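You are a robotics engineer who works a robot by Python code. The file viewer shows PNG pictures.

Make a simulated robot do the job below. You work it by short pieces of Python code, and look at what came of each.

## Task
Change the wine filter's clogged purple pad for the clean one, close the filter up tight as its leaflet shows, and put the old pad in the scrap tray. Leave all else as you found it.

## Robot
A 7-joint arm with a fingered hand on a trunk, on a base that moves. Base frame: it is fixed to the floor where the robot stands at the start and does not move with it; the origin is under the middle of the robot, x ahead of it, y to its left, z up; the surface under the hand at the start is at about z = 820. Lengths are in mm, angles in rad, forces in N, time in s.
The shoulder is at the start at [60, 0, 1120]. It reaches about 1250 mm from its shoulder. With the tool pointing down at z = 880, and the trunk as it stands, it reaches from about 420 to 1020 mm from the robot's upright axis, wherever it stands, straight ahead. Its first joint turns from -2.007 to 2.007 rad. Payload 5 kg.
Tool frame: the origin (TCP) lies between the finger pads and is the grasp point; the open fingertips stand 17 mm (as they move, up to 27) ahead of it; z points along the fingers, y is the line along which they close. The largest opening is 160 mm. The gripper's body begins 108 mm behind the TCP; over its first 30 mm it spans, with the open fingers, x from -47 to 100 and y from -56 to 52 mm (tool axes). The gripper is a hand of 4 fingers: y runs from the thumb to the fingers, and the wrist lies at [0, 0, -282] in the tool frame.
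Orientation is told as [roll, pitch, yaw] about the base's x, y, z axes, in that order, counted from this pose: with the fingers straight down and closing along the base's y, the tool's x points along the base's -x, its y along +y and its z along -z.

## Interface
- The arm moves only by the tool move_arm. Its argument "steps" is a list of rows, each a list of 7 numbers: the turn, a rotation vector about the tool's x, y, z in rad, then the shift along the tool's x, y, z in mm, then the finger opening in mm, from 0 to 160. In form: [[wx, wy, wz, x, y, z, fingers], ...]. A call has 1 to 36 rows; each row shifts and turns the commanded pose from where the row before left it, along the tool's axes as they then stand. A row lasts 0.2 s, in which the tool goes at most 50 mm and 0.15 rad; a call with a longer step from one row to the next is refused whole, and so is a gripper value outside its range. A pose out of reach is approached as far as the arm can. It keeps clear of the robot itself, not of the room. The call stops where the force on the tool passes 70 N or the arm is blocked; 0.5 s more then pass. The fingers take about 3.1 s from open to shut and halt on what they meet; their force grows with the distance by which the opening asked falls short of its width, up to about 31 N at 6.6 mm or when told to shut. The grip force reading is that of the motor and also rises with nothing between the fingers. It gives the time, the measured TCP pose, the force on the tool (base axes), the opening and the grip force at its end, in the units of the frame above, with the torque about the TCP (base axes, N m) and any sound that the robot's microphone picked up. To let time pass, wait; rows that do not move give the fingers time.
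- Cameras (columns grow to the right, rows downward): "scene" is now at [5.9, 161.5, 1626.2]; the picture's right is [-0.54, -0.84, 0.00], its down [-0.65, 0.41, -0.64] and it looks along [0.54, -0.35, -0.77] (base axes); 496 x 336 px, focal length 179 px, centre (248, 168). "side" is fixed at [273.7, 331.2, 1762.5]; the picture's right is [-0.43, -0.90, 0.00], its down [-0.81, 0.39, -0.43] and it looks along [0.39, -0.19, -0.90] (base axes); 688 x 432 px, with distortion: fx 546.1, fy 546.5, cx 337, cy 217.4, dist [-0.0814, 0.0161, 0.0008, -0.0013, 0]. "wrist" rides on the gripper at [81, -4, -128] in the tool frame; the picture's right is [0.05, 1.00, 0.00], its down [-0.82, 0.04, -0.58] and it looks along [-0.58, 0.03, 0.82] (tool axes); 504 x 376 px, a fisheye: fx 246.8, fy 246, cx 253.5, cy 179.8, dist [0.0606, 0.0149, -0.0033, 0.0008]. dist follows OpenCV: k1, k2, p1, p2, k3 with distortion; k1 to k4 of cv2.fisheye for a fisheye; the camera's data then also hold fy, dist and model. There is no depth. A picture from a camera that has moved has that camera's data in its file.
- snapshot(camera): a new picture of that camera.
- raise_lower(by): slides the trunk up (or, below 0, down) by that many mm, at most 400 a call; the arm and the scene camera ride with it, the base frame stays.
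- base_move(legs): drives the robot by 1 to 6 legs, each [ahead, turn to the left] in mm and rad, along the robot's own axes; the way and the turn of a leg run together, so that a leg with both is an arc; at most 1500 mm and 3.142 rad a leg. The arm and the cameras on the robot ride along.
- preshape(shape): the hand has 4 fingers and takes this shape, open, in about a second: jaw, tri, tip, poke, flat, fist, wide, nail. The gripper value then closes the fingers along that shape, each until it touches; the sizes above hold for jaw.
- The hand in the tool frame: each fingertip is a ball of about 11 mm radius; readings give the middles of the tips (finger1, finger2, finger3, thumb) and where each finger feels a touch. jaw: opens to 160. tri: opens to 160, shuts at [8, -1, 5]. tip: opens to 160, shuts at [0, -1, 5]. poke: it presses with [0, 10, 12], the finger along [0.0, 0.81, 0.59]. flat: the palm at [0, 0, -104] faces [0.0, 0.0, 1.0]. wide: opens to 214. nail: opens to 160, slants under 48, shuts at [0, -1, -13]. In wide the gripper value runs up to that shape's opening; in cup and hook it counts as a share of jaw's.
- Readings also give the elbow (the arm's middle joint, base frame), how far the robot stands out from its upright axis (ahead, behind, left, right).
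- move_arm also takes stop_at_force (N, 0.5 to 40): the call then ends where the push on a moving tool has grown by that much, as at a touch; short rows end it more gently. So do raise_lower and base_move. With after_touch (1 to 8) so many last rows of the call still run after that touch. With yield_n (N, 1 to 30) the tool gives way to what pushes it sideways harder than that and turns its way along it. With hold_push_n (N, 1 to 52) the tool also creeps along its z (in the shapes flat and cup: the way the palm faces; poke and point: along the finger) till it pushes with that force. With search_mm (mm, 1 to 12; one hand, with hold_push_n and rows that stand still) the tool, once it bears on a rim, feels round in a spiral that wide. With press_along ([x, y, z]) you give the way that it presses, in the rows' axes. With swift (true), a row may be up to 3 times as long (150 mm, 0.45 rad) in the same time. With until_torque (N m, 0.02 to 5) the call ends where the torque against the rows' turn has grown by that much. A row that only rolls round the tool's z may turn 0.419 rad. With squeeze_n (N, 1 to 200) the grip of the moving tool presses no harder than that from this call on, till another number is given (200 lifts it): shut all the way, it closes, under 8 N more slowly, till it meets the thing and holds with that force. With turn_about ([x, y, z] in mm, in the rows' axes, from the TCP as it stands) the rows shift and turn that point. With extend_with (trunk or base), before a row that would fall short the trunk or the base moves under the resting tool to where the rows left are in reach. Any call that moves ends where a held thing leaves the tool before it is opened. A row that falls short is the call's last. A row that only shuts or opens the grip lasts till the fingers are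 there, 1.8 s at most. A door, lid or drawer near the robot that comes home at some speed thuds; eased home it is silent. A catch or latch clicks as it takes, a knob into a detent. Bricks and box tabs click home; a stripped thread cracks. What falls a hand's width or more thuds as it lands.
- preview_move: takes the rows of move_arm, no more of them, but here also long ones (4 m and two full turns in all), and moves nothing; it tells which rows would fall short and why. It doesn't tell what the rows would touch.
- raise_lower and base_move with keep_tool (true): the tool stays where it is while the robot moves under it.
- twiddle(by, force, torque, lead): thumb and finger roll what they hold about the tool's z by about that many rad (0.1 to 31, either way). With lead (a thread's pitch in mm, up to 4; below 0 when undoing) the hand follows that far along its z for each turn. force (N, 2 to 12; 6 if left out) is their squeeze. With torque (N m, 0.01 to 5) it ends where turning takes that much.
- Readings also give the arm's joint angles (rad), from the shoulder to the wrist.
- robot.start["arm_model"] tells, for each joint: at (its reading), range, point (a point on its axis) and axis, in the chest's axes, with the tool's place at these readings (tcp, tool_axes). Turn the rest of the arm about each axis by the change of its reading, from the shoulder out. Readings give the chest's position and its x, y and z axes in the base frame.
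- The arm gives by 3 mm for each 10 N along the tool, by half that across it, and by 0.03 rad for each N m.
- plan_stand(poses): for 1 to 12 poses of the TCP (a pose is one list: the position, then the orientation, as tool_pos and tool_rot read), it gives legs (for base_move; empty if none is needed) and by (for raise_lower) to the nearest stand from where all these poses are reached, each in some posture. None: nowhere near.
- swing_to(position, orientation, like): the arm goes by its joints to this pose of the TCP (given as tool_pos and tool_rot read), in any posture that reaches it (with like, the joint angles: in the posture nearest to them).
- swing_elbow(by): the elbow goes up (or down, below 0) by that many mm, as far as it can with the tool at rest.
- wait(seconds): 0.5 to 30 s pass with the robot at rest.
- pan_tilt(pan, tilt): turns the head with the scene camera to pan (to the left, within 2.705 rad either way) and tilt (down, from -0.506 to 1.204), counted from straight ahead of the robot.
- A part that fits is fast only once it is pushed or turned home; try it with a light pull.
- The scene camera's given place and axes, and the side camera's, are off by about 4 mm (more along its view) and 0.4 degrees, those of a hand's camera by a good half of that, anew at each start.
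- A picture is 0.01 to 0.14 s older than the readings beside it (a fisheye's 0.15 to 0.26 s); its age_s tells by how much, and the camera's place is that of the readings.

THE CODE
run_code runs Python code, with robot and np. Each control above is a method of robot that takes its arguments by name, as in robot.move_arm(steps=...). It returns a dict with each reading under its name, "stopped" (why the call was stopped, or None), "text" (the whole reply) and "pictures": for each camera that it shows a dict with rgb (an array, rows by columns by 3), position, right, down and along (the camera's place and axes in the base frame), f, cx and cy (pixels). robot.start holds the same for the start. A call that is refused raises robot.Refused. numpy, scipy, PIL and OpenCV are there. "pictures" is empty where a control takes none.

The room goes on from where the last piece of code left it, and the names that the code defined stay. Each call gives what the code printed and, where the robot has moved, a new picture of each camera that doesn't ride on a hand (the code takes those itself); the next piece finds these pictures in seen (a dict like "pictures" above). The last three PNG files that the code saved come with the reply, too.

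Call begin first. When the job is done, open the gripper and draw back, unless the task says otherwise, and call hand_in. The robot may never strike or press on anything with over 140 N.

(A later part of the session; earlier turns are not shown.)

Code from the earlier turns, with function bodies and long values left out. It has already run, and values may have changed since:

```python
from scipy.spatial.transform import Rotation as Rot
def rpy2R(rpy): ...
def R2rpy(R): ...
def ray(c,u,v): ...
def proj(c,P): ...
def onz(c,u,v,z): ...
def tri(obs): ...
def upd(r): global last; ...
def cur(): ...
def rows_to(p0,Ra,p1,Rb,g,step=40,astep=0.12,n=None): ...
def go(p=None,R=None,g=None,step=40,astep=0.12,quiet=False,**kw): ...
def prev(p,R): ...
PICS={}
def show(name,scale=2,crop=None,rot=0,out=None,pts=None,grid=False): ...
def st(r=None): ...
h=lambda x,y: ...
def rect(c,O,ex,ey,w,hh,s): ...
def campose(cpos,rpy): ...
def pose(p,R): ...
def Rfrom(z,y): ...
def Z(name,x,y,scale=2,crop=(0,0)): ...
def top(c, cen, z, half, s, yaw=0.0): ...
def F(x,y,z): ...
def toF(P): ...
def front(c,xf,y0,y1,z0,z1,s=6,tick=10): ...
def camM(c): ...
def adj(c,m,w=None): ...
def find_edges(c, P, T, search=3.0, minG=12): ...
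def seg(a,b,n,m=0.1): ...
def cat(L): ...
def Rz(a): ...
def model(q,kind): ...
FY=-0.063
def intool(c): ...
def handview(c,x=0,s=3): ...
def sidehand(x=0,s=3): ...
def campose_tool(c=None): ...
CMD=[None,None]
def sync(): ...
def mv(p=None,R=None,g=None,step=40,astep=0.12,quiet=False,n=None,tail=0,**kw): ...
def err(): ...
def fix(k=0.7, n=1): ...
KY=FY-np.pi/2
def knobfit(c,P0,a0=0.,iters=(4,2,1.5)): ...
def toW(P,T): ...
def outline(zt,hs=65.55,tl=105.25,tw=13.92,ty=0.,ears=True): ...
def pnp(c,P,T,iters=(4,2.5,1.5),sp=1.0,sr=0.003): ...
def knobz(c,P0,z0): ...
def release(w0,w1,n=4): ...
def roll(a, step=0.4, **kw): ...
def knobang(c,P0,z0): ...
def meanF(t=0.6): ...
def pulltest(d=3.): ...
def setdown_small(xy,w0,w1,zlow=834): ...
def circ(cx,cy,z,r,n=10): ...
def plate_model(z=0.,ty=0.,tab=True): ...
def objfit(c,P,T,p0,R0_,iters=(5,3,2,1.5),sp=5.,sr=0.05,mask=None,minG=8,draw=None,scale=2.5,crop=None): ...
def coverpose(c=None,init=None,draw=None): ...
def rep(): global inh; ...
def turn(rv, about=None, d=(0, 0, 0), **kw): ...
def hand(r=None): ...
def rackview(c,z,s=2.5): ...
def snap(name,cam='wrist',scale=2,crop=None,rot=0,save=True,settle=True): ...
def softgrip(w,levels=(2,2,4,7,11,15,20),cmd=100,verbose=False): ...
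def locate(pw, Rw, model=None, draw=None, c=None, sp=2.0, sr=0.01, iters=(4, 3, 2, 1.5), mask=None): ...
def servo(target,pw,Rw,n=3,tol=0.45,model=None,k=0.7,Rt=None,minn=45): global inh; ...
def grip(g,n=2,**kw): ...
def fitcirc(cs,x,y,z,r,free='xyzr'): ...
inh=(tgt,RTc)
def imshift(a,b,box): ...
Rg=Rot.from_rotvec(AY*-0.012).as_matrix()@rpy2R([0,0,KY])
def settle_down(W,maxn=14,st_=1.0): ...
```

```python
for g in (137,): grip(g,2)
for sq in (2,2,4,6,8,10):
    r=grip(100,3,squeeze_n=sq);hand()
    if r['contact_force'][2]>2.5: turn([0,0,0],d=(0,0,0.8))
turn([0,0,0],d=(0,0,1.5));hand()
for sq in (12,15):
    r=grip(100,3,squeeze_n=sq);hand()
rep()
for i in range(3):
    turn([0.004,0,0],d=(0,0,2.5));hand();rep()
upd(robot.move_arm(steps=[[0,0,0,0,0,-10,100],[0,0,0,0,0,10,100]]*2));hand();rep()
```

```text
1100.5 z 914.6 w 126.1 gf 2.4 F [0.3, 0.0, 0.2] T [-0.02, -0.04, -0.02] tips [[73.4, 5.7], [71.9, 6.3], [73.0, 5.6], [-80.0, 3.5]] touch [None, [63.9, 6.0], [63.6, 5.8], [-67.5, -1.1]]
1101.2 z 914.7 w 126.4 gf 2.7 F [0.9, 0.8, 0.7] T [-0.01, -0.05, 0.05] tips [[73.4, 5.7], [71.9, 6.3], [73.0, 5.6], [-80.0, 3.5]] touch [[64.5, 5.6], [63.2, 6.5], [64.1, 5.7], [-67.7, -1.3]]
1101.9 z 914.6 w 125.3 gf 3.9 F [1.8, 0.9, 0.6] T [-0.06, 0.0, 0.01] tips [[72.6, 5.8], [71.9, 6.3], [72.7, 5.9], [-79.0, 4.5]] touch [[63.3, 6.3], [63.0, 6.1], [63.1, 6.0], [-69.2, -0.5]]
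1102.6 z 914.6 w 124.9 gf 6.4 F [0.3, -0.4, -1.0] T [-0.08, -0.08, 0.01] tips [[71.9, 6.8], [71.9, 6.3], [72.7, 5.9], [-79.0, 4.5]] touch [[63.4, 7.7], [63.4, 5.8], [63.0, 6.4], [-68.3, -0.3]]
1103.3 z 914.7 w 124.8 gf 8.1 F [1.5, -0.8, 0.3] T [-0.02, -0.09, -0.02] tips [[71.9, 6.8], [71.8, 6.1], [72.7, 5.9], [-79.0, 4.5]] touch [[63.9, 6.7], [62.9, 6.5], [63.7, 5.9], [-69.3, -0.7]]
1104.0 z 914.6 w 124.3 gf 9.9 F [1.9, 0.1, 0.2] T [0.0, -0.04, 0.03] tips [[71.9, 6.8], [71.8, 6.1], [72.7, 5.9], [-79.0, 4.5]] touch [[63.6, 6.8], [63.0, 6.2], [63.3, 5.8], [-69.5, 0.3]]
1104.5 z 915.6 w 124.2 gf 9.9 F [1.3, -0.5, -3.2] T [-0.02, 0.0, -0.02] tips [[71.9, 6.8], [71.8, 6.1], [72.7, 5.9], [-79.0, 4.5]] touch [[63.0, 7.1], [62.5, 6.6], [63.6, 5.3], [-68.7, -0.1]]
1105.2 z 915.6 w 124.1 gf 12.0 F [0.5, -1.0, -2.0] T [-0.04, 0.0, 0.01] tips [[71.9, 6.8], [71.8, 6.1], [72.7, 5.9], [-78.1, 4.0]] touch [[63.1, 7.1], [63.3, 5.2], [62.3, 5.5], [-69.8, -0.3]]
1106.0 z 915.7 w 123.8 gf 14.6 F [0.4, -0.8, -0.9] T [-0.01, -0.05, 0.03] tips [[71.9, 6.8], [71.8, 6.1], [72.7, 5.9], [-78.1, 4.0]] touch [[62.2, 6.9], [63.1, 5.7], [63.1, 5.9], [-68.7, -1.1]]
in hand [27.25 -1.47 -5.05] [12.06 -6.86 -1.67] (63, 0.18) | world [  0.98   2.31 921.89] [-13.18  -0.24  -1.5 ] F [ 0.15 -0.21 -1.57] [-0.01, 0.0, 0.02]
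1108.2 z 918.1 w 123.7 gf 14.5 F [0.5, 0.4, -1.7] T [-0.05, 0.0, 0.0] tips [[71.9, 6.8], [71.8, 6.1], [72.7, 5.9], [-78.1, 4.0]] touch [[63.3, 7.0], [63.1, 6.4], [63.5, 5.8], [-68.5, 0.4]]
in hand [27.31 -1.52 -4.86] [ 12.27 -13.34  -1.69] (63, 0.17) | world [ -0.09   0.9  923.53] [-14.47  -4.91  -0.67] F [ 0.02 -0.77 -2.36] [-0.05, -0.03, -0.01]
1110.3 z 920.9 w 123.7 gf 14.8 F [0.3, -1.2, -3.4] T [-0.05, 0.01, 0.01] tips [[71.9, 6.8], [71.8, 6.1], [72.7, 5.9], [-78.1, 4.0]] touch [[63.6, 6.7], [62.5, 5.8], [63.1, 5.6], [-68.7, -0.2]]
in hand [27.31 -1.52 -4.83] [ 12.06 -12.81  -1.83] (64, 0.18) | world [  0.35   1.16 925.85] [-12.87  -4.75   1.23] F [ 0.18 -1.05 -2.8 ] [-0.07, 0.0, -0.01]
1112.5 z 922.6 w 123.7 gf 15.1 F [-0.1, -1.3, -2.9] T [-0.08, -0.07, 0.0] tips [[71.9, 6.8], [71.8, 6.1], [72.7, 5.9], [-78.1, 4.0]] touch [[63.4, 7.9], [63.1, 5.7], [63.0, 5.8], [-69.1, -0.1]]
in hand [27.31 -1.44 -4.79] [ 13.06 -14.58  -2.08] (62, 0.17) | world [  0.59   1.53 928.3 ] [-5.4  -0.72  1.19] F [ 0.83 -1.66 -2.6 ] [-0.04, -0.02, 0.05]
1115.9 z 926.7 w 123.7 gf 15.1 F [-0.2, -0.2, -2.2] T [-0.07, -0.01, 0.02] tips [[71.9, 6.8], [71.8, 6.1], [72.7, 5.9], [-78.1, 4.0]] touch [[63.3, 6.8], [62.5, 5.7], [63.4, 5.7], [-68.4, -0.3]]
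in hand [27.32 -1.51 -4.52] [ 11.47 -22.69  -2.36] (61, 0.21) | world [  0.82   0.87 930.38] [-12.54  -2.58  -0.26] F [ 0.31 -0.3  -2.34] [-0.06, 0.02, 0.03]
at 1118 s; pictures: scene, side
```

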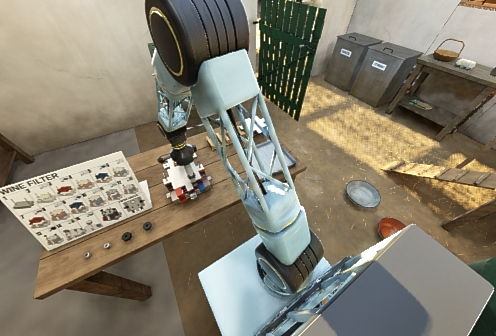

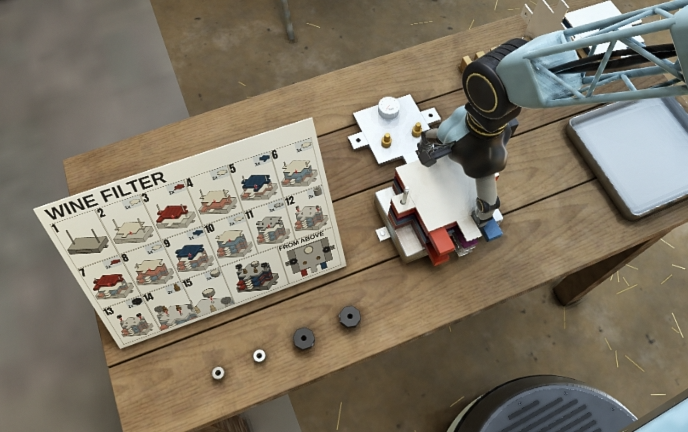

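```python
for sq in (17,19):
    r=grip(100,3,squeeze_n=sq);hand()
turn([0.012,0,0],d=(0,-0.5,0));rep()
for i in range(4):
    r=mv(CMD[0]+[0,0,20],step=4,stop_at_force=3,quiet=True);rep()
    if r['stopped']: break
hand();snap('C2')
```

```text
1118.9 z 925.7 w 123.3 gf 17.2 F [-0.7, 0.1, -0.9] T [-0.07, -0.02, 0.02] tips [[70.9, 7.4], [71.8, 6.1], [70.8, 6.6], [-78.1, 4.0]] touch [[63.0, 6.5], [62.6, 5.7], [62.4, 5.9], [-68.9, 0.2]]
1119.6 z 925.8 w 123.3 gf 18.8 F [-0.1, -0.9, -2.2] T [-0.09, 0.01, 0.0] tips [[70.9, 7.4], [71.8, 6.1], [70.8, 7.0], [-78.1, 4.0]] touch [[62.4, 6.4], [63.1, 5.6], [63.1, 6.3], [-68.7, 0.2]]
in hand [27.21 -1.58 -4.75] [ 15.79 -13.25  -2.73] (65, 0.15) | world [ -0.21   0.31 931.02] [ 4.1   4.29 -0.23] F [ 1.24  0.19 -1.89] [-0.04, -0.02, 0.01]
t 1123.4 pos [599.6 -66.5 939.7] rot [0.01, 0.018, -1.636] F [ 0.  -0.7 -3.2] T [-0.05  0.    0.01] w 123.4 gf 19.2 STOP stopped in row 5: the force on the tool changed by as much as was asked; the commanded pose now lies on the row's line, as far along as the tool got
    touch : [[30.1, 62.9, 5.7], [-0.3, 62.4, 6.1], [-29.8, 63.5, 5.8], [-0.3, -69.3, -0.2]]
    stopped in row 5 : the force on the tool changed by as much as was asked; the commanded pose now lies on the row's line, as far along as the tool got
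in hand [27.33 -1.53 -4.55] [ 15.36 -17.87  -3.02] (60, 0.17) | world [  0.12   0.65 946.18] [0.17 5.78 0.5 ] F [ 0.31 -0.15 -2.18] [-0.08, -0.04, 0.02]
1125.5 z 939.7 w 123.4 gf 18.8 F [0.2, 0.4, -2.3] T [-0.08, -0.04, 0.02] tips [[70.9, 7.4], [71.8, 6.1], [70.8, 7.0], [-78.1, 4.0]] touch [[63.1, 5.9], [62.9, 6.1], [63.1, 6.5], [-69.5, 0.2]]
at 1126 s; pictures: scene, side, C2.png
```

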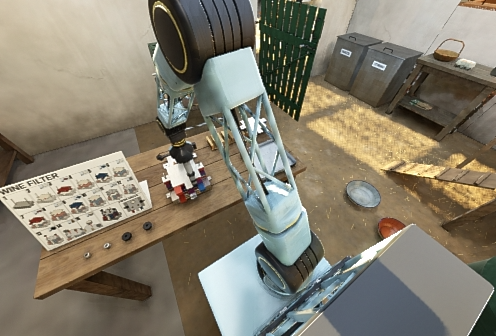

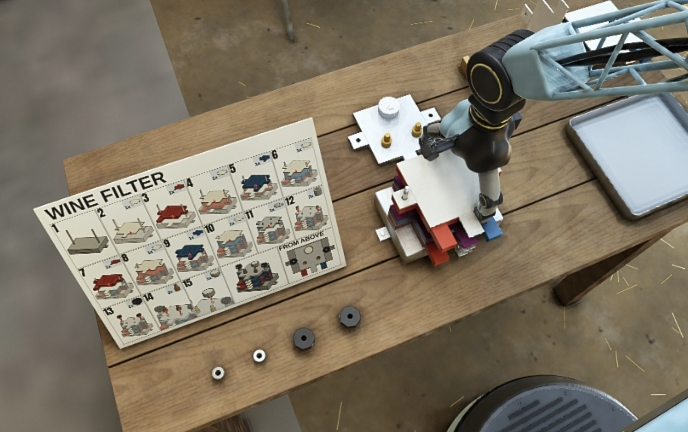

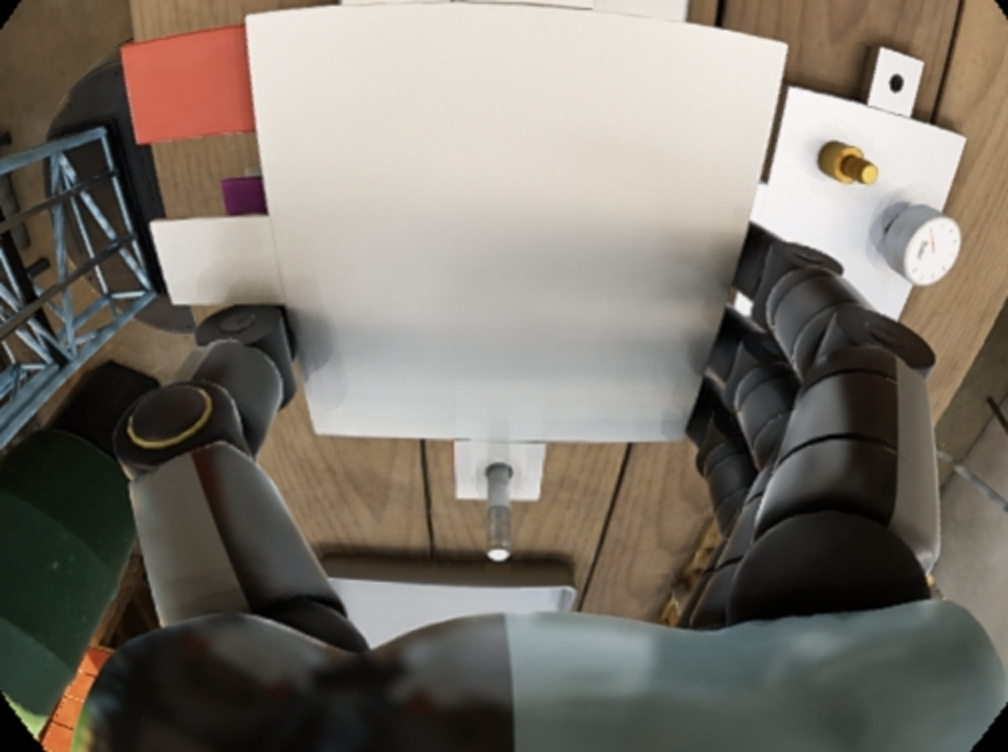

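```python
for i in range(4):
    r=mv(CMD[0]+[0,0,18],step=4,stop_at_force=6,quiet=True);rep()
    if r['stopped']: break
hand();snap('C3')
snap('sd',cam='side',scale=5,crop=(350,110,540,290))
```

```text
in hand [27.29 -1.31 -4.21] [ 14.64 -23.08  -3.58] (65, 0.18) | world [  0.9    1.75 962.52] [-2.5   2.42  2.56] F [ 3.38 -1.3  -3.09] [-0.1, -0.04, 0.04]
in hand [27.46 -1.27 -4.07] [ 13.82 -30.49  -4.31] (63, 0.14) | world [ -0.59   0.95 980.34] [-12.95   2.54   2.05] F [ 3.44 -0.92 -3.12] [-0.07, -0.03, 0.03]
in hand [27.47 -1.35 -3.9 ] [ 11.9  -34.01  -4.44] (63, 0.19) | world [ -0.03   1.61 999.95] [-14.05   0.63   1.51] F [ 2.8  -0.7  -2.44] [-0.06, -0.02, -0.01]
in hand [27.54 -1.41 -3.93] [ 14.15 -34.5   -3.15] (64, 0.21) | world [  -0.58    1.14 1017.14] [-17.89   4.43   0.05] F [ 0.18 -0.05 -1.82] [-0.09, 0.0, 0.0]
1138.2 z 1012.0 w 122.7 gf 19.1 F [-1.0, 0.0, -1.1] T [-0.09, 0.0, 0.0] tips [[71.4, 7.2], [71.8, 6.1], [71.1, 6.7], [-78.1, 4.0]] touch [[63.4, 5.6], [62.8, 5.9], [63.1, 5.5], [-69.1, -0.3]]
at 1139 s; pictures: scene, side, C3.png, sd.png
```

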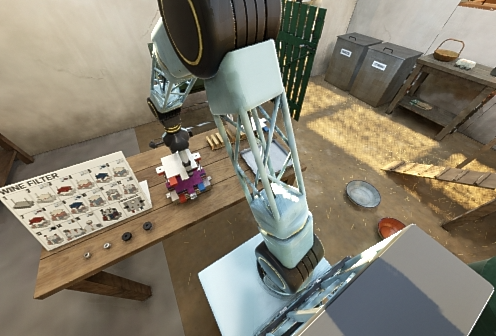

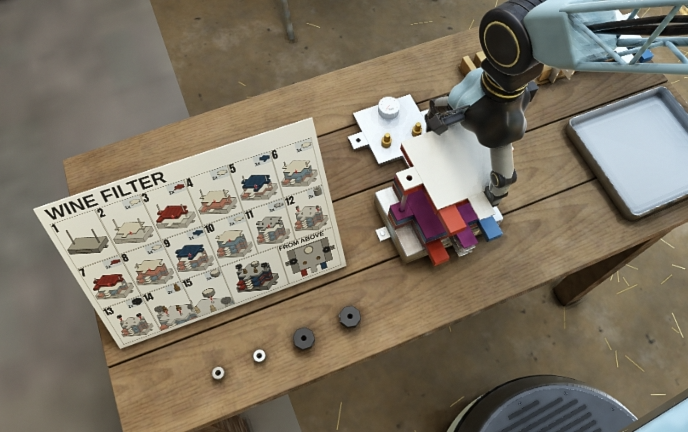

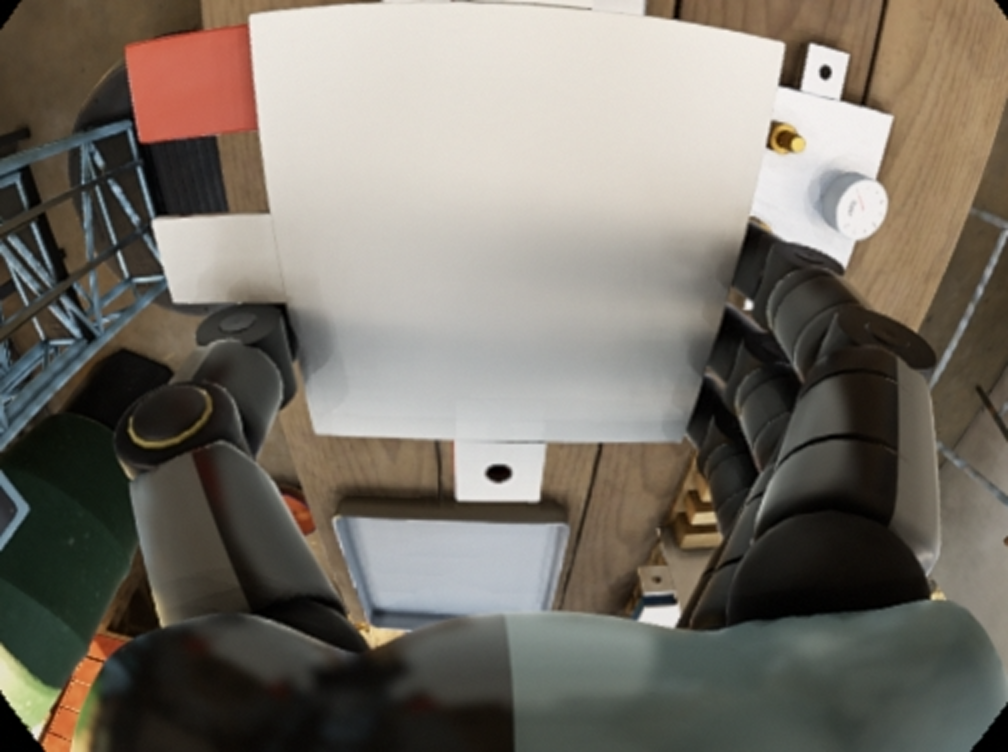

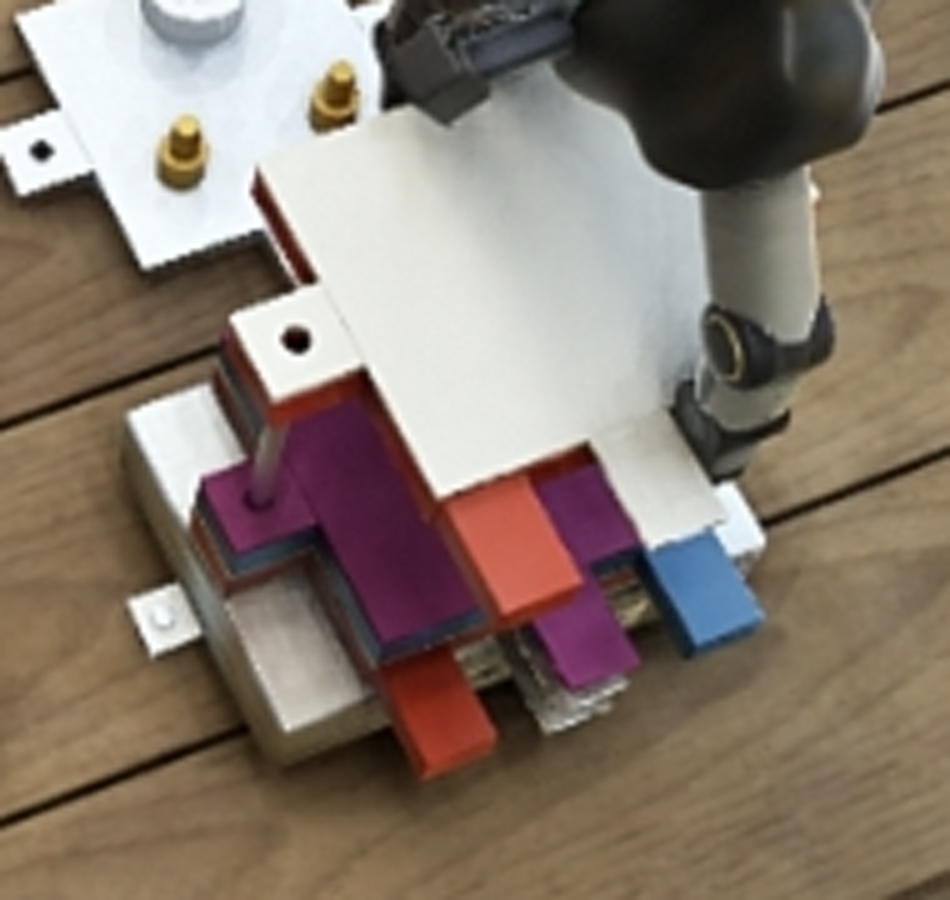

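```python
turn([0.016,0,0],d=(0,0,15))
z=CMD[0][2]
mv(F(251,-293,z),step=15);rep()
mv(F(251,-293,900),step=12,stop_at_force=4,quiet=True);rep()
snap('C4')
```

```text
t 1144.9 pos [ 829.3 -346.1 1028.4] rot [0.007, 0.036, -1.636] F [-0.9  0.  -2.4] T [-0.06 -0.03  0.  ] w 122.8 gf 18.8  
    touch : [[30.1, 63.3, 6.9], [-0.1, 62.6, 5.8], [-29.7, 63.5, 6.5], [0.2, -68.6, 0.6]]
in hand [27.55 -1.86 -3.64] [ 18.31 -43.92  -4.01] (59, 0.13) | world [ 247.61 -264.58 1032.09] [-6.19  8.11  0.75] F [ 0.   -0.35 -2.1 ] [-0.08, -0.02, -0.03]
in hand [27.61 -1.9  -3.6 ] [ 15.92 -48.63  -3.93] (64, 0.23) | world [ 249.   -263.7   903.76] [-12.99   4.24   0.75] F [ 0.01 -0.44 -2.26] [-0.06, -0.02, 0.0]
at 1154 s; pictures: scene, side, C4.png
```

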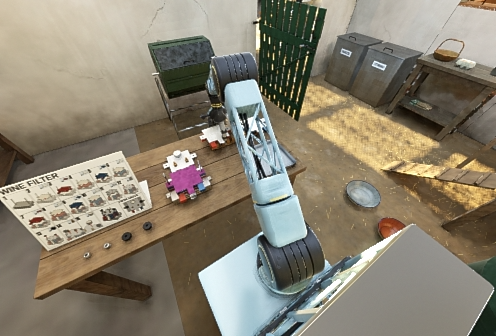

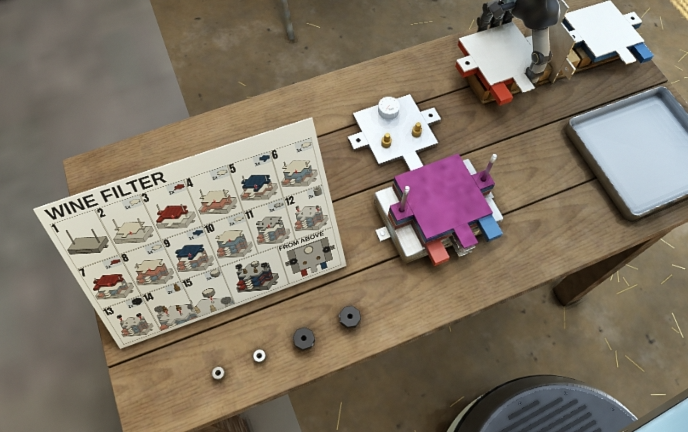

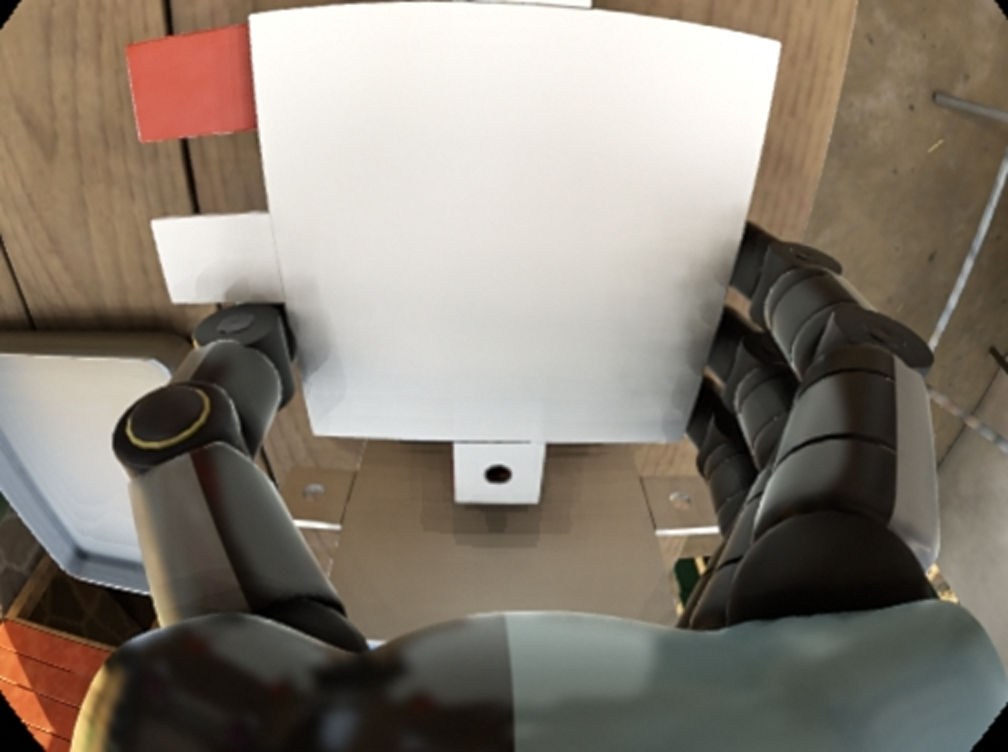

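```python
turn([0.009,0,0],d=(0,0,0))
P=CMD[0].copy();mv([P[0],P[1],877],step=6,stop_at_force=3,quiet=True)
ok=settle_down(2.1,st_=1.2)
rep()
if ok:
    for g in (127,131): grip(g,2);hand()
    turn([0,0,0],d=(0,-1.5,0))
    grip(144,2);hand()
    turn([0,0,0],d=(0,-2,0))
    rep()
    mv(CMD[0]+[0,0,50],step=8,stop_at_force=3)
    mv(F(251,-240,CMD[0][2]+10),[0,0,KY],quiet=True)
    p_,R_,pt,Rt_,qq=locate(F(249,-264,876.3),Rz(FY),draw='d',sp=3,sr=0.02,iters=(6,4,2,1.5));print(toF(p_),Rot.from_matrix(Rz(-FY)@R_).as_rotvec()*1e3,qq);REDP=(p_,R_)
```

```text
[ 0.18  0.2  -2.09] [828.1, -346.4, 877.2] [-0.08, 0.01, -0.02]
   [-0.18 -0.1  -2.13] [829.6, -348.0, 876.8] [-0.1, -0.02, -0.01]
   [ 0.12 -0.09 -2.44] [830.3, -345.7, 875.8] [-0.11, -0.02, -0.03]
   [ 0.13 -0.05 -1.84] [830.1, -346.6, 873.3] [-0.06, -0.03, -0.01]
   [-0.34 -0.04 -2.26] [829.3, -346.2, 872.0] [-0.04, 0.01, 0.03]
   [ 0.11  0.4  -0.96] [829.9, -346.4, 872.2] [-0.08, -0.11, 0.0]
   [ 0.99 -0.91  2.34] [829.4, -346.2, 871.9] [-0.08, -0.15, 0.0]
in hand [27.66 -1.79 -3.69] [ 14.71 -52.75  -4.15] (64, 0.16) | world [ 248.74 -264.37  875.63] [-4.09 -0.04  0.81] F [ 1.31 -0.72  2.57] [-0.11, -0.16, -0.02]
1165.7 z 871.2 w 125.4 gf 0.1 F [0.3, 0.3, 1.2] T [0.02, -0.04, 0.02] tips [[72.9, 7.3], [73.2, 5.5], [72.7, 6.6], [-81.5, 3.0]] touch [None, None, None, [-68.8, 0.4]]
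1166.7 z 871.1 w 131.6 gf 0.1 F [-0.9, -0.4, 0.0] T [0.04, -0.03, 0.02] tips [[75.3, 8.0], [75.9, 7.2], [76.5, 6.1], [-79.9, 3.8]] touch [None, None, None, [-68.3, 2.6]]
1168.3 z 870.2 w 144.5 gf 0.1 F [-0.7, -0.2, 0.5] T [-0.01, 0.0, -0.01] tips [[83.1, 7.4], [84.1, 7.4], [82.4, 6.0], [-84.3, 4.2]] touch []
in hand [30.88  0.11 -5.12] [ 13.94 -53.14 -17.67] (60, 0.13) | world [ 250.01 -264.3   877.46] [-4.77 -1.76 14.81] F [-0.01 -0.51 -0.4 ] [-0.02, -0.01, -0.02]
t 1172.8 pos [ 829.  -350.1  920.3] rot [0.016, 0.047, -1.637] F [-0.4 -0.3 -0.3] T [ 0.01 -0.01 -0.01] w 144.5 gf 0.0  
[ 250.82 -263.46  877.41] [-4.87 -2.44 15.99] (83, 0.15)
at 1174 s; pictures: scene, side, d.png
```

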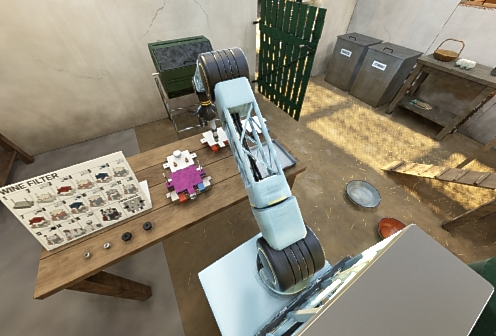

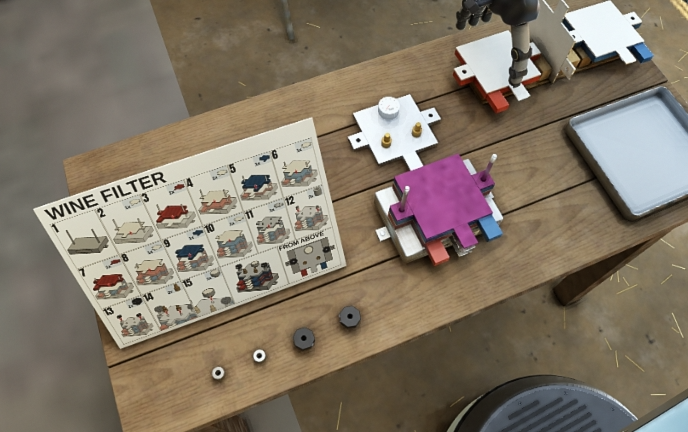

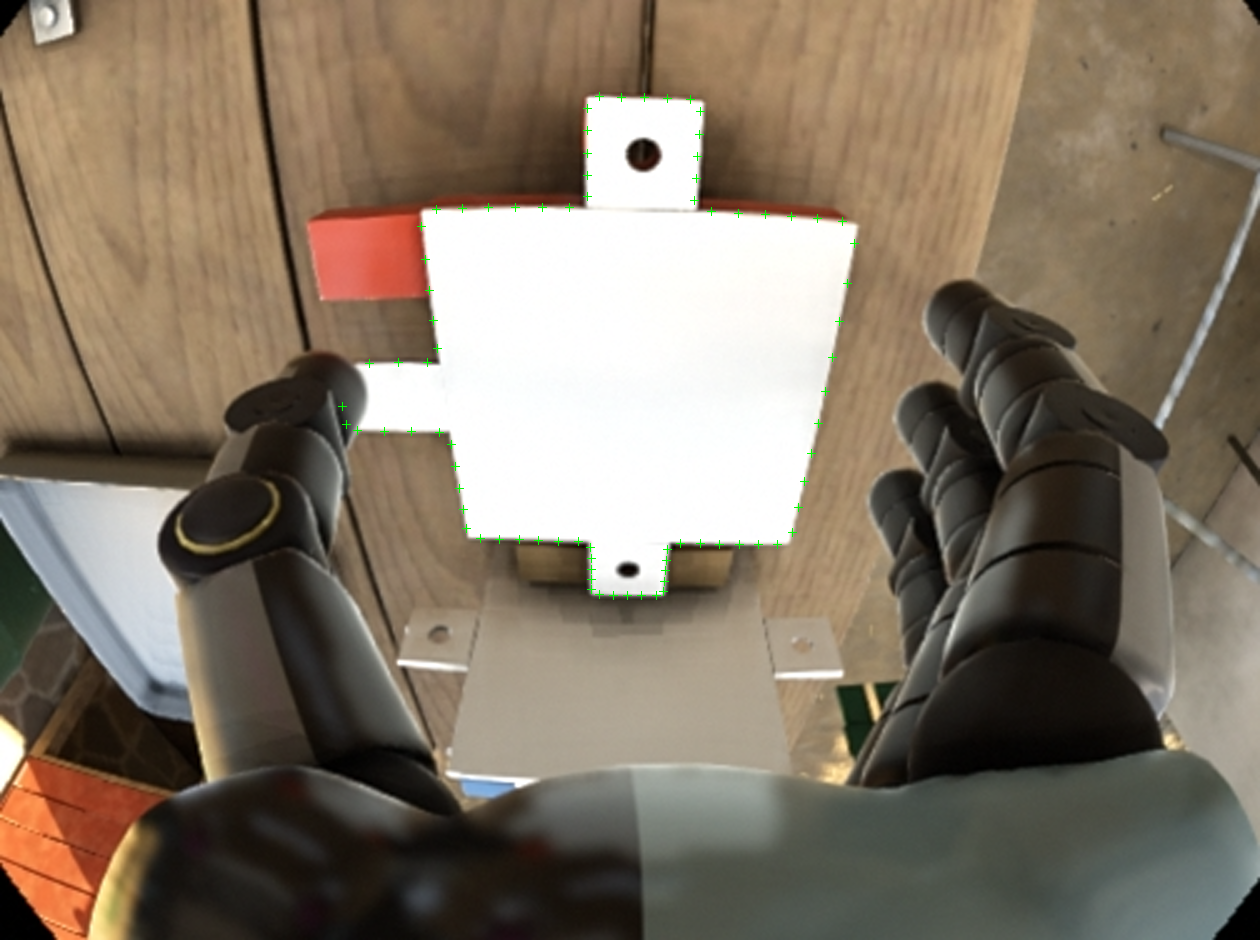

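```python
P=CMD[0].copy();mv([P[0],P[1],1040],[0,0,KY],step=25,quiet=True)
mv(F(1,30,1030),Rg,g=146,quiet=True);print(fix(0.4))
p_,R_,pt,Rt_,qq=locate(F(0,0,901.6),Rz(FY),draw='d');print(toF(p_),Rot.from_matrix(Rz(-FY)@R_).as_rotvec()*1e3,qq)
mv(F(1,30,925),quiet=True,stop_at_force=4)
r=mv(F(1,30,905),step=3,stop_at_force=3)
e=servo([-30,-1.4,2.6],F(0,0,901.6),Rz(FY),n=4,minn=35)
grip(139,2)
for sq in (2,2,3):
    r=grip(100,3,squeeze_n=sq);hand()
rep()
for i in range(4):
    turn([0,0,0],d=(0,0,2));hand();rep()
snap('P1')
```

```text
(array([-0.18,  1.11,  0.52,  3.64, -2.03,  0.43]), array([-0.83,  0.34, -0.5 ,  1.93, -1.12, -0.2 ]))
[ -0.02   0.54 901.73] [11.53 -6.07  3.13] (84, 0.24)
t 1186.3 pos [601.1  -8.9 905.5] rot [0.013, 0.002, -1.634] F [-0.5  0.1  0.1] T [ 0.02  0.   -0.01] w 145.9 gf 0.0  
  servo [-1.2  -0.32  2.59] [ 7.11 -5.67 -3.29] (72, 0.18) world [ -0.05   1.15 900.91]
  servo [-0.44  0.08  0.47] [ 6.3  -5.33 -3.45] (73, 0.17) world [ -0.56   1.58 899.21]
1190.5 z 904.5 w 127.0 gf 2.4 F [1.7, 0.0, 0.8] T [-0.01, 0.04, -0.01] tips [[73.1, 7.6], [72.5, 5.8], [74.1, 5.7], [-77.3, 4.2]] touch [[64.3, 5.6], [63.4, 5.7], [63.6, 4.9], [-67.9, 1.9]]
1191.2 z 904.4 w 126.0 gf 2.3 F [2.2, -0.1, 0.3] T [-0.02, 0.01, 0.0] tips [[73.3, 6.5], [72.5, 5.8], [74.1, 5.7], [-77.3, 4.2]] touch [[63.9, 6.0], [64.1, 5.9], [64.0, 6.0], [-68.3, 1.5]]
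1191.9 z 904.5 w 126.6 gf 3.0 F [0.7, 0.2, 0.7] T [-0.04, 0.04, 0.01] tips [[73.3, 6.5], [72.5, 5.8], [74.1, 5.7], [-77.3, 4.2]] touch [[63.8, 5.6], [63.6, 5.2], [64.2, 6.4], [-67.3, 2.2]]
in hand [-29.87  -1.81   3.05] [ 5.81 -5.32 -2.3 ] (70, 0.17) | world [ -1.44  -0.08 899.57] [-4.7  -6.03  1.44] F [ 0.86 -0.1   0.25] [-0.02, 0.03, -0.01]
1194.0 z 905.0 w 126.6 gf 2.6 F [1.0, 0.2, -0.9] T [0.03, 0.01, 0.01] tips [[73.3, 6.5], [72.5, 6.0], [74.1, 5.7], [-77.3, 4.2]] touch [[64.0, 6.3], [64.1, 5.8], [63.8, 4.5], [-68.3, 3.6]]
in hand [-29.89  -2.04   3.58] [ 2.18  1.86 -3.32] (68, 0.17) | world [ -1.06   0.96 901.66] [  5.04 -11.65   3.29] F [ 0.7   0.04 -1.47] [-0.02, 0.01, -0.01]
1196.1 z 906.8 w 126.7 gf 2.9 F [0.0, -0.5, -2.3] T [-0.01, 0.03, -0.01] tips [[73.3, 6.5], [72.5, 6.0], [74.1, 5.7], [-77.3, 4.2]] touch [[64.3, 5.8], [64.4, 6.4], [64.1, 5.9], [-68.1, 3.1]]
in hand [-29.8   -1.86   4.1 ] [ 4.03 15.57 -2.43] (69, 0.15) | world [ -1.71  -1.11 902.54] [18.71 -9.76  2.86] F [ 0.65  0.48 -1.57] [0.01, 0.01, 0.0]
1198.4 z 908.7 w 126.1 gf 3.4 F [0.4, -0.1, -0.1] T [0.04, -0.01, -0.04] tips [[73.3, 6.5], [72.5, 6.0], [72.9, 6.0], [-77.3, 4.2]] touch [[64.6, 5.6], [63.8, 7.7], [64.8, 4.7], [-67.9, 3.0]]
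in hand [-29.75  -2.18   4.09] [ 4.34 37.64 -1.63] (70, 0.18) | world [ -1.26   1.08 905.89] [42.27 -9.5   2.01] F [ 1.14 -0.01 -0.34] [-0.01, -0.01, -0.02]
1200.8 z 911.5 w 125.6 gf 3.0 F [2.6, -0.4, -2.1] T [0.02, 0.0, 0.0] tips [[72.0, 6.4], [72.8, 7.2], [72.9, 6.0], [-77.3, 4.2]] touch [[63.9, 2.4], [64.0, 4.0], [64.0, 4.9], [-67.9, 1.5]]
in hand [-29.68  -1.86   4.37] [ 2.43 36.85 -2.21] (69, 0.16) | world [ -0.22   0.44 907.72] [ 39.56 -10.77   4.14] F [ 1.84  0.1  -0.95] [-0.01, 0.02, -0.01]
at 1203 s; pictures: scene, side, d.png, P1.png
```

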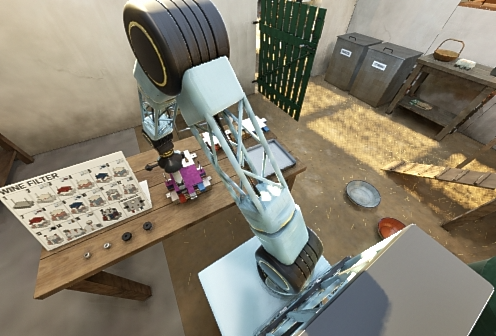

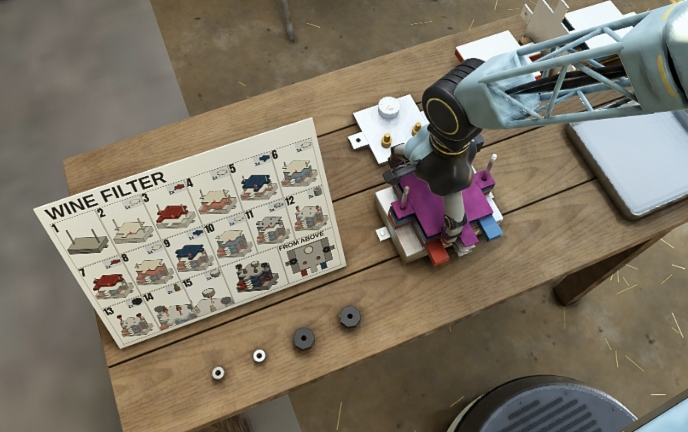

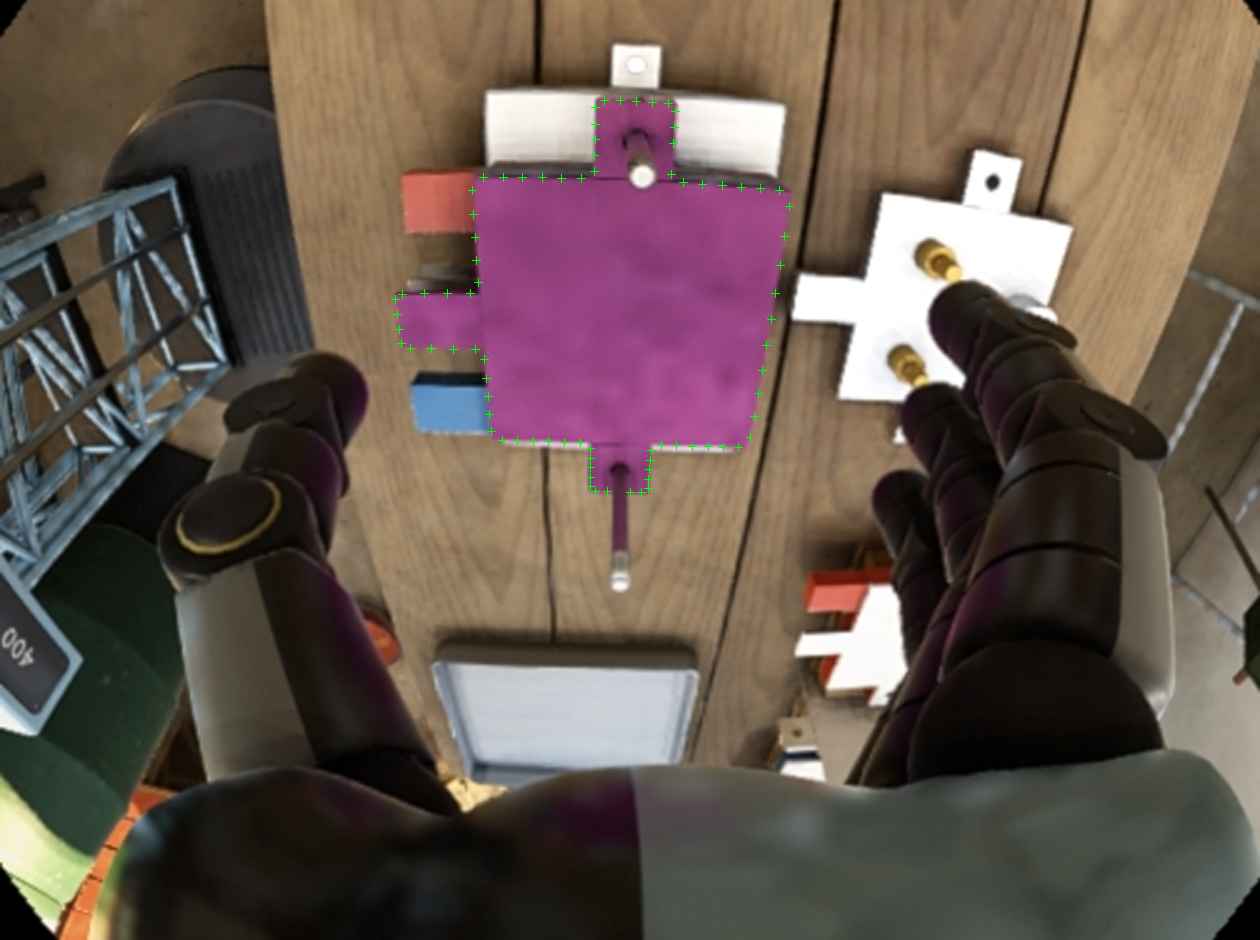

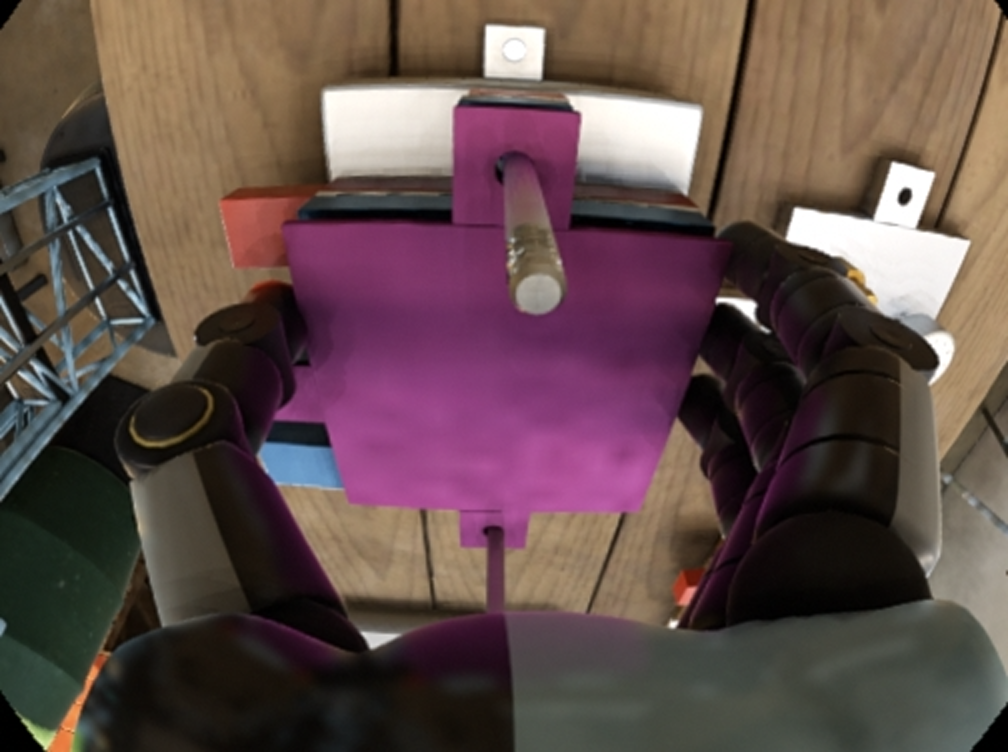

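```python
turn([-0.025,0,0],d=(1.2,0,1));rep()
for sq in (4,5):
    r=grip(100,3,squeeze_n=sq);hand()
def nullxy(f,k=0.35,th=0.6):
    d=np.where(abs(f[:2])>th,f[:2]*k,0);return np.r_[np.clip(d,-1,1),0]
for i in range(6):
    f=meanF(0.5)
    r=mv(CMD[0]+[0,0,10]+nullxy(f),step=3,quiet=True,stop_at_force=4);rep()
    if r['stopped'] or abs(inh[0][2]-4.4)>2.5: break
hand();snap('P2')
```

```text
in hand [-29.75  -2.4    4.22] [ 3.37 45.9  -1.99] (70, 0.24) | world [ -1.65   0.52 909.12] [ 23.24 -10.6    0.8 ] F [ 0.12 -0.17 -0.17] [-0.01, -0.03, 0.0]
1206.0 z 912.8 w 124.8 gf 4.3 F [-0.2, 0.6, -0.7] T [0.03, -0.02, 0.0] tips [[70.5, 6.7], [70.0, 6.2], [72.4, 7.1], [-77.3, 4.2]] touch [[63.8, 2.5], [63.9, 4.7], [64.3, 4.5], [-68.4, 0.6]]
1206.7 z 912.8 w 123.9 gf 5.3 F [-0.7, -0.2, 0.3] T [0.01, -0.03, 0.0] tips [[70.5, 6.7], [70.0, 6.2], [72.7, 5.6], [-77.3, 4.2]] touch [[64.1, 2.2], [63.4, 2.7], [63.5, 4.6], [-67.1, 0.6]]
in hand [-29.91  -2.48   4.3 ] [-4.85 39.16 -2.8 ] (68, 0.2) | world [  0.31  -0.38 918.41] [ 17.59 -18.86   3.14] F [ 0.06 -0.13  0.14] [-0.02, -0.01, 0.0]
in hand [-29.93  -2.48   4.3 ] [-5.28 39.69 -2.93] (68, 0.13) | world [ -1.54   1.34 929.15] [ 17.73 -19.91   2.29] F [ 0.05 -0.06 -0.36] [0.03, -0.02, 0.01]
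in hand [-30.02  -2.42   4.35] [-4.8  39.53 -2.95] (65, 0.17) | world [ -1.74   0.41 939.1 ] [ 15.99 -19.33   4.2 ] F [-0.17  0.25 -0.34] [0.02, 0.01, -0.01]
in hand [-30.09  -2.42   4.24] [-6.81 40.71 -2.26] (65, 0.22) | world [  0.07   1.5  948.31] [ 19.72 -19.96   3.02] F [-0.25 -0.11 -0.04] [0.01, 0.01, 0.02]
in hand [-30.1   -2.18   4.26] [-6.54 40.3  -3.34] (64, 0.14) | world [ -1.13   0.25 958.41] [ 17.46 -20.74   4.58] F [ 0.42 -0.15 -0.62] [0.03, 0.02, 0.03]
in hand [-30.06  -2.21   4.33] [-8.06 45.88 -3.3 ] (69, 0.19) | world [ -0.5   -0.2  968.08] [ 23.51 -20.97   4.57] F [ 0.18  0.23 -0.2 ] [0.02, -0.06, -0.04]
1227.0 z 972.7 w 123.8 gf 4.9 F [-0.6, 0.1, -0.4] T [0.02, -0.06, -0.04] tips [[71.8, 7.4], [72.2, 5.5], [72.7, 5.6], [-76.8, 3.3]] touch [[63.7, 1.0], [64.1, 3.2], [64.9, 5.4], [-67.7, 1.3]]
at 1228 s; pictures: scene, side, P2.png
```

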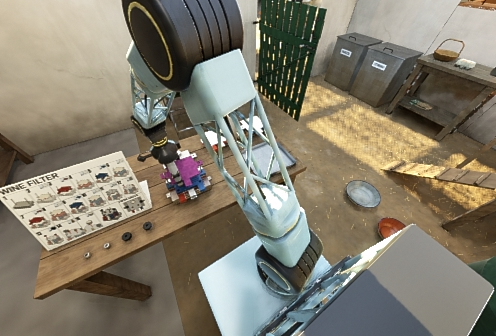

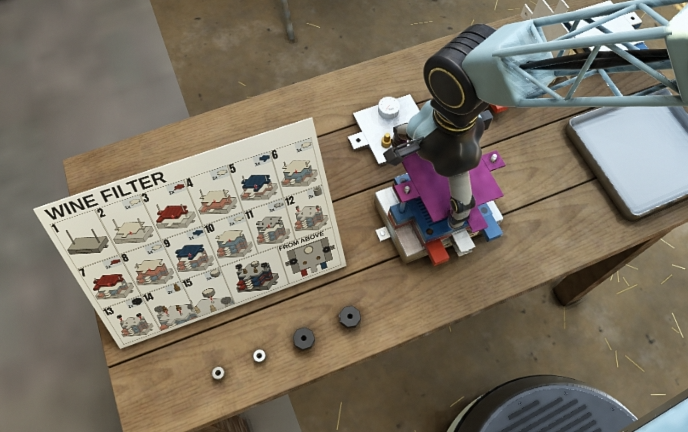

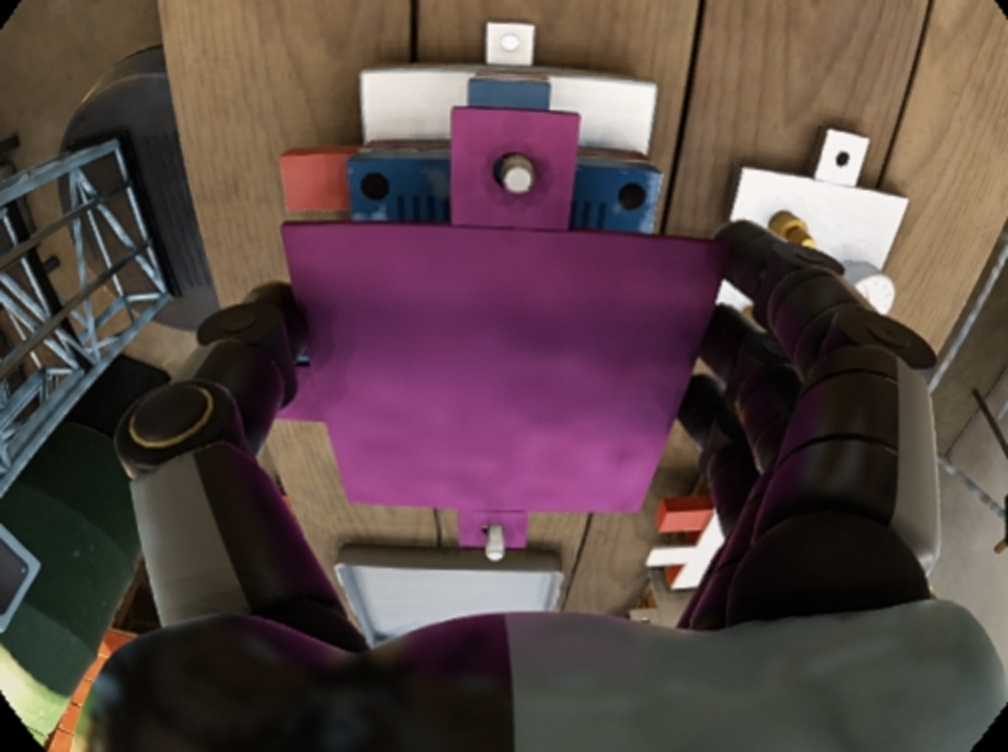

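```python
r=mv(CMD[0]+[0,0,35],step=3,quiet=True,stop_at_force=4);rep()
mv(CMD[0]+[0,0,10],quiet=True)
z=CMD[0][2]
mv(F(-20,-439,z),step=15);rep()
mv(F(-20,-439,900),step=12,stop_at_force=4,quiet=True);rep()
snap('P3')
```

```text
in hand [-29.1   -2.17   4.36] [-7.09 48.   -2.47] (66, 0.23) | world [  -0.95    1.41 1003.35] [ 25.43 -20.43   3.71] F [-0.07 -0.46 -0.24] [-0.01, 0.03, 0.01]
t 1239.5 pos [ 548.1 -475.3 1014.1] rot [0.014, -0.022, -1.635] F [ 0.   0.2 -0.5] T [ 0.02  0.05 -0.03] w 124.2 gf 4.7  
    touch : [[29.7, 63.8, 1.1], [-0.4, 63.6, 2.7], [-30.3, 63.8, 4.9], [0.4, -68.5, 1.0]]
in hand [-29.14  -2.4    4.84] [-4.35 55.17 -1.44] (72, 0.21) | world [ -24.04 -467.77 1010.92] [ 32.17 -18.12   1.71] F [-0.4  -0.31  0.02] [0.02, 0.01, 0.04]
in hand [-29.14  -1.95   4.9 ] [ 5.4  54.34  3.35] (71, 0.18) | world [ -22.31 -468.42  892.91] [32.7  -7.78 -3.99] F [ 0.24  0.2  -0.58] [-0.01, 0.02, 0.01]
at 1248 s; pictures: scene, side, P3.png
```

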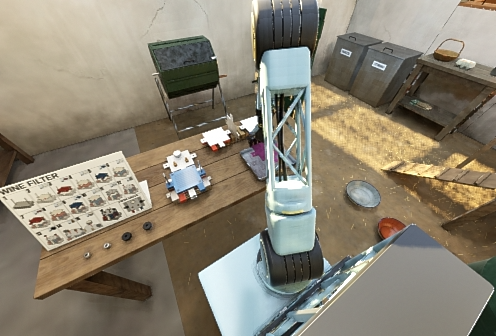

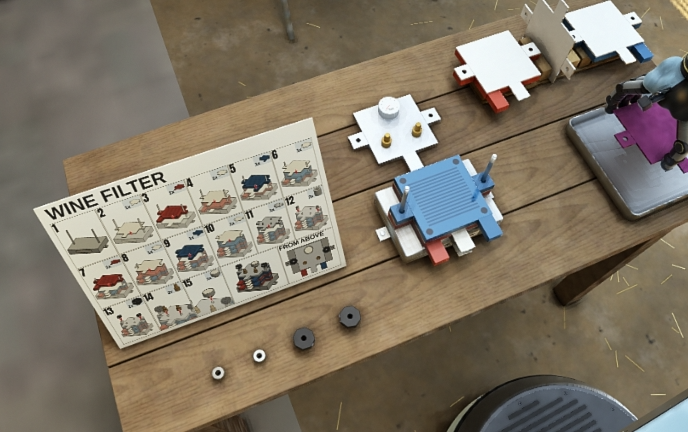

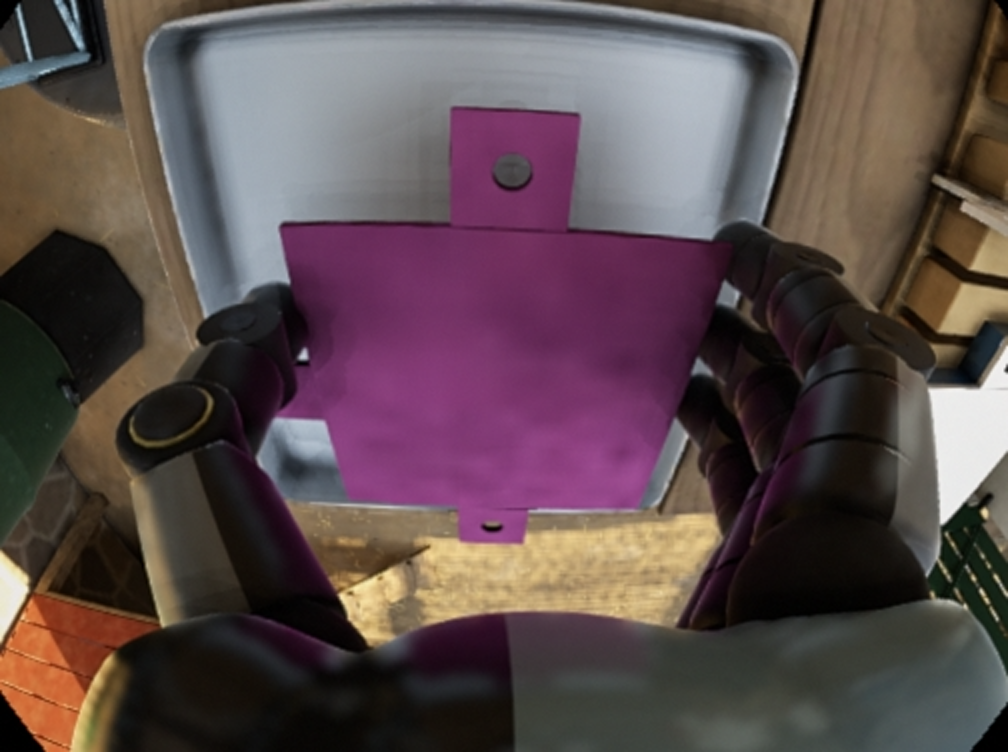

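```python
c=PICS['P3']
for uv in [(150,60),(500,3),(793,70),(195,305),(700,440),(665,505),(350,505)]:
    print(uv,toF(onz(c,*h(*uv),845)))
```

```text
(150, 60) [-154.9  -354.16  845.  ]
(500, 3) [ -27.32 -343.39  845.  ]
(793, 70) [  78.51 -351.77  845.  ]
(195, 305) [-161.6  -460.19  845.  ]
(700, 440) [  89.95 -537.23  845.  ]
(665, 505) [  85.67 -595.73  845.  ]
(350, 505) [-108.5 -600.7  845. ]
at 1248 s; pictures: none, as the robot has not moved
```

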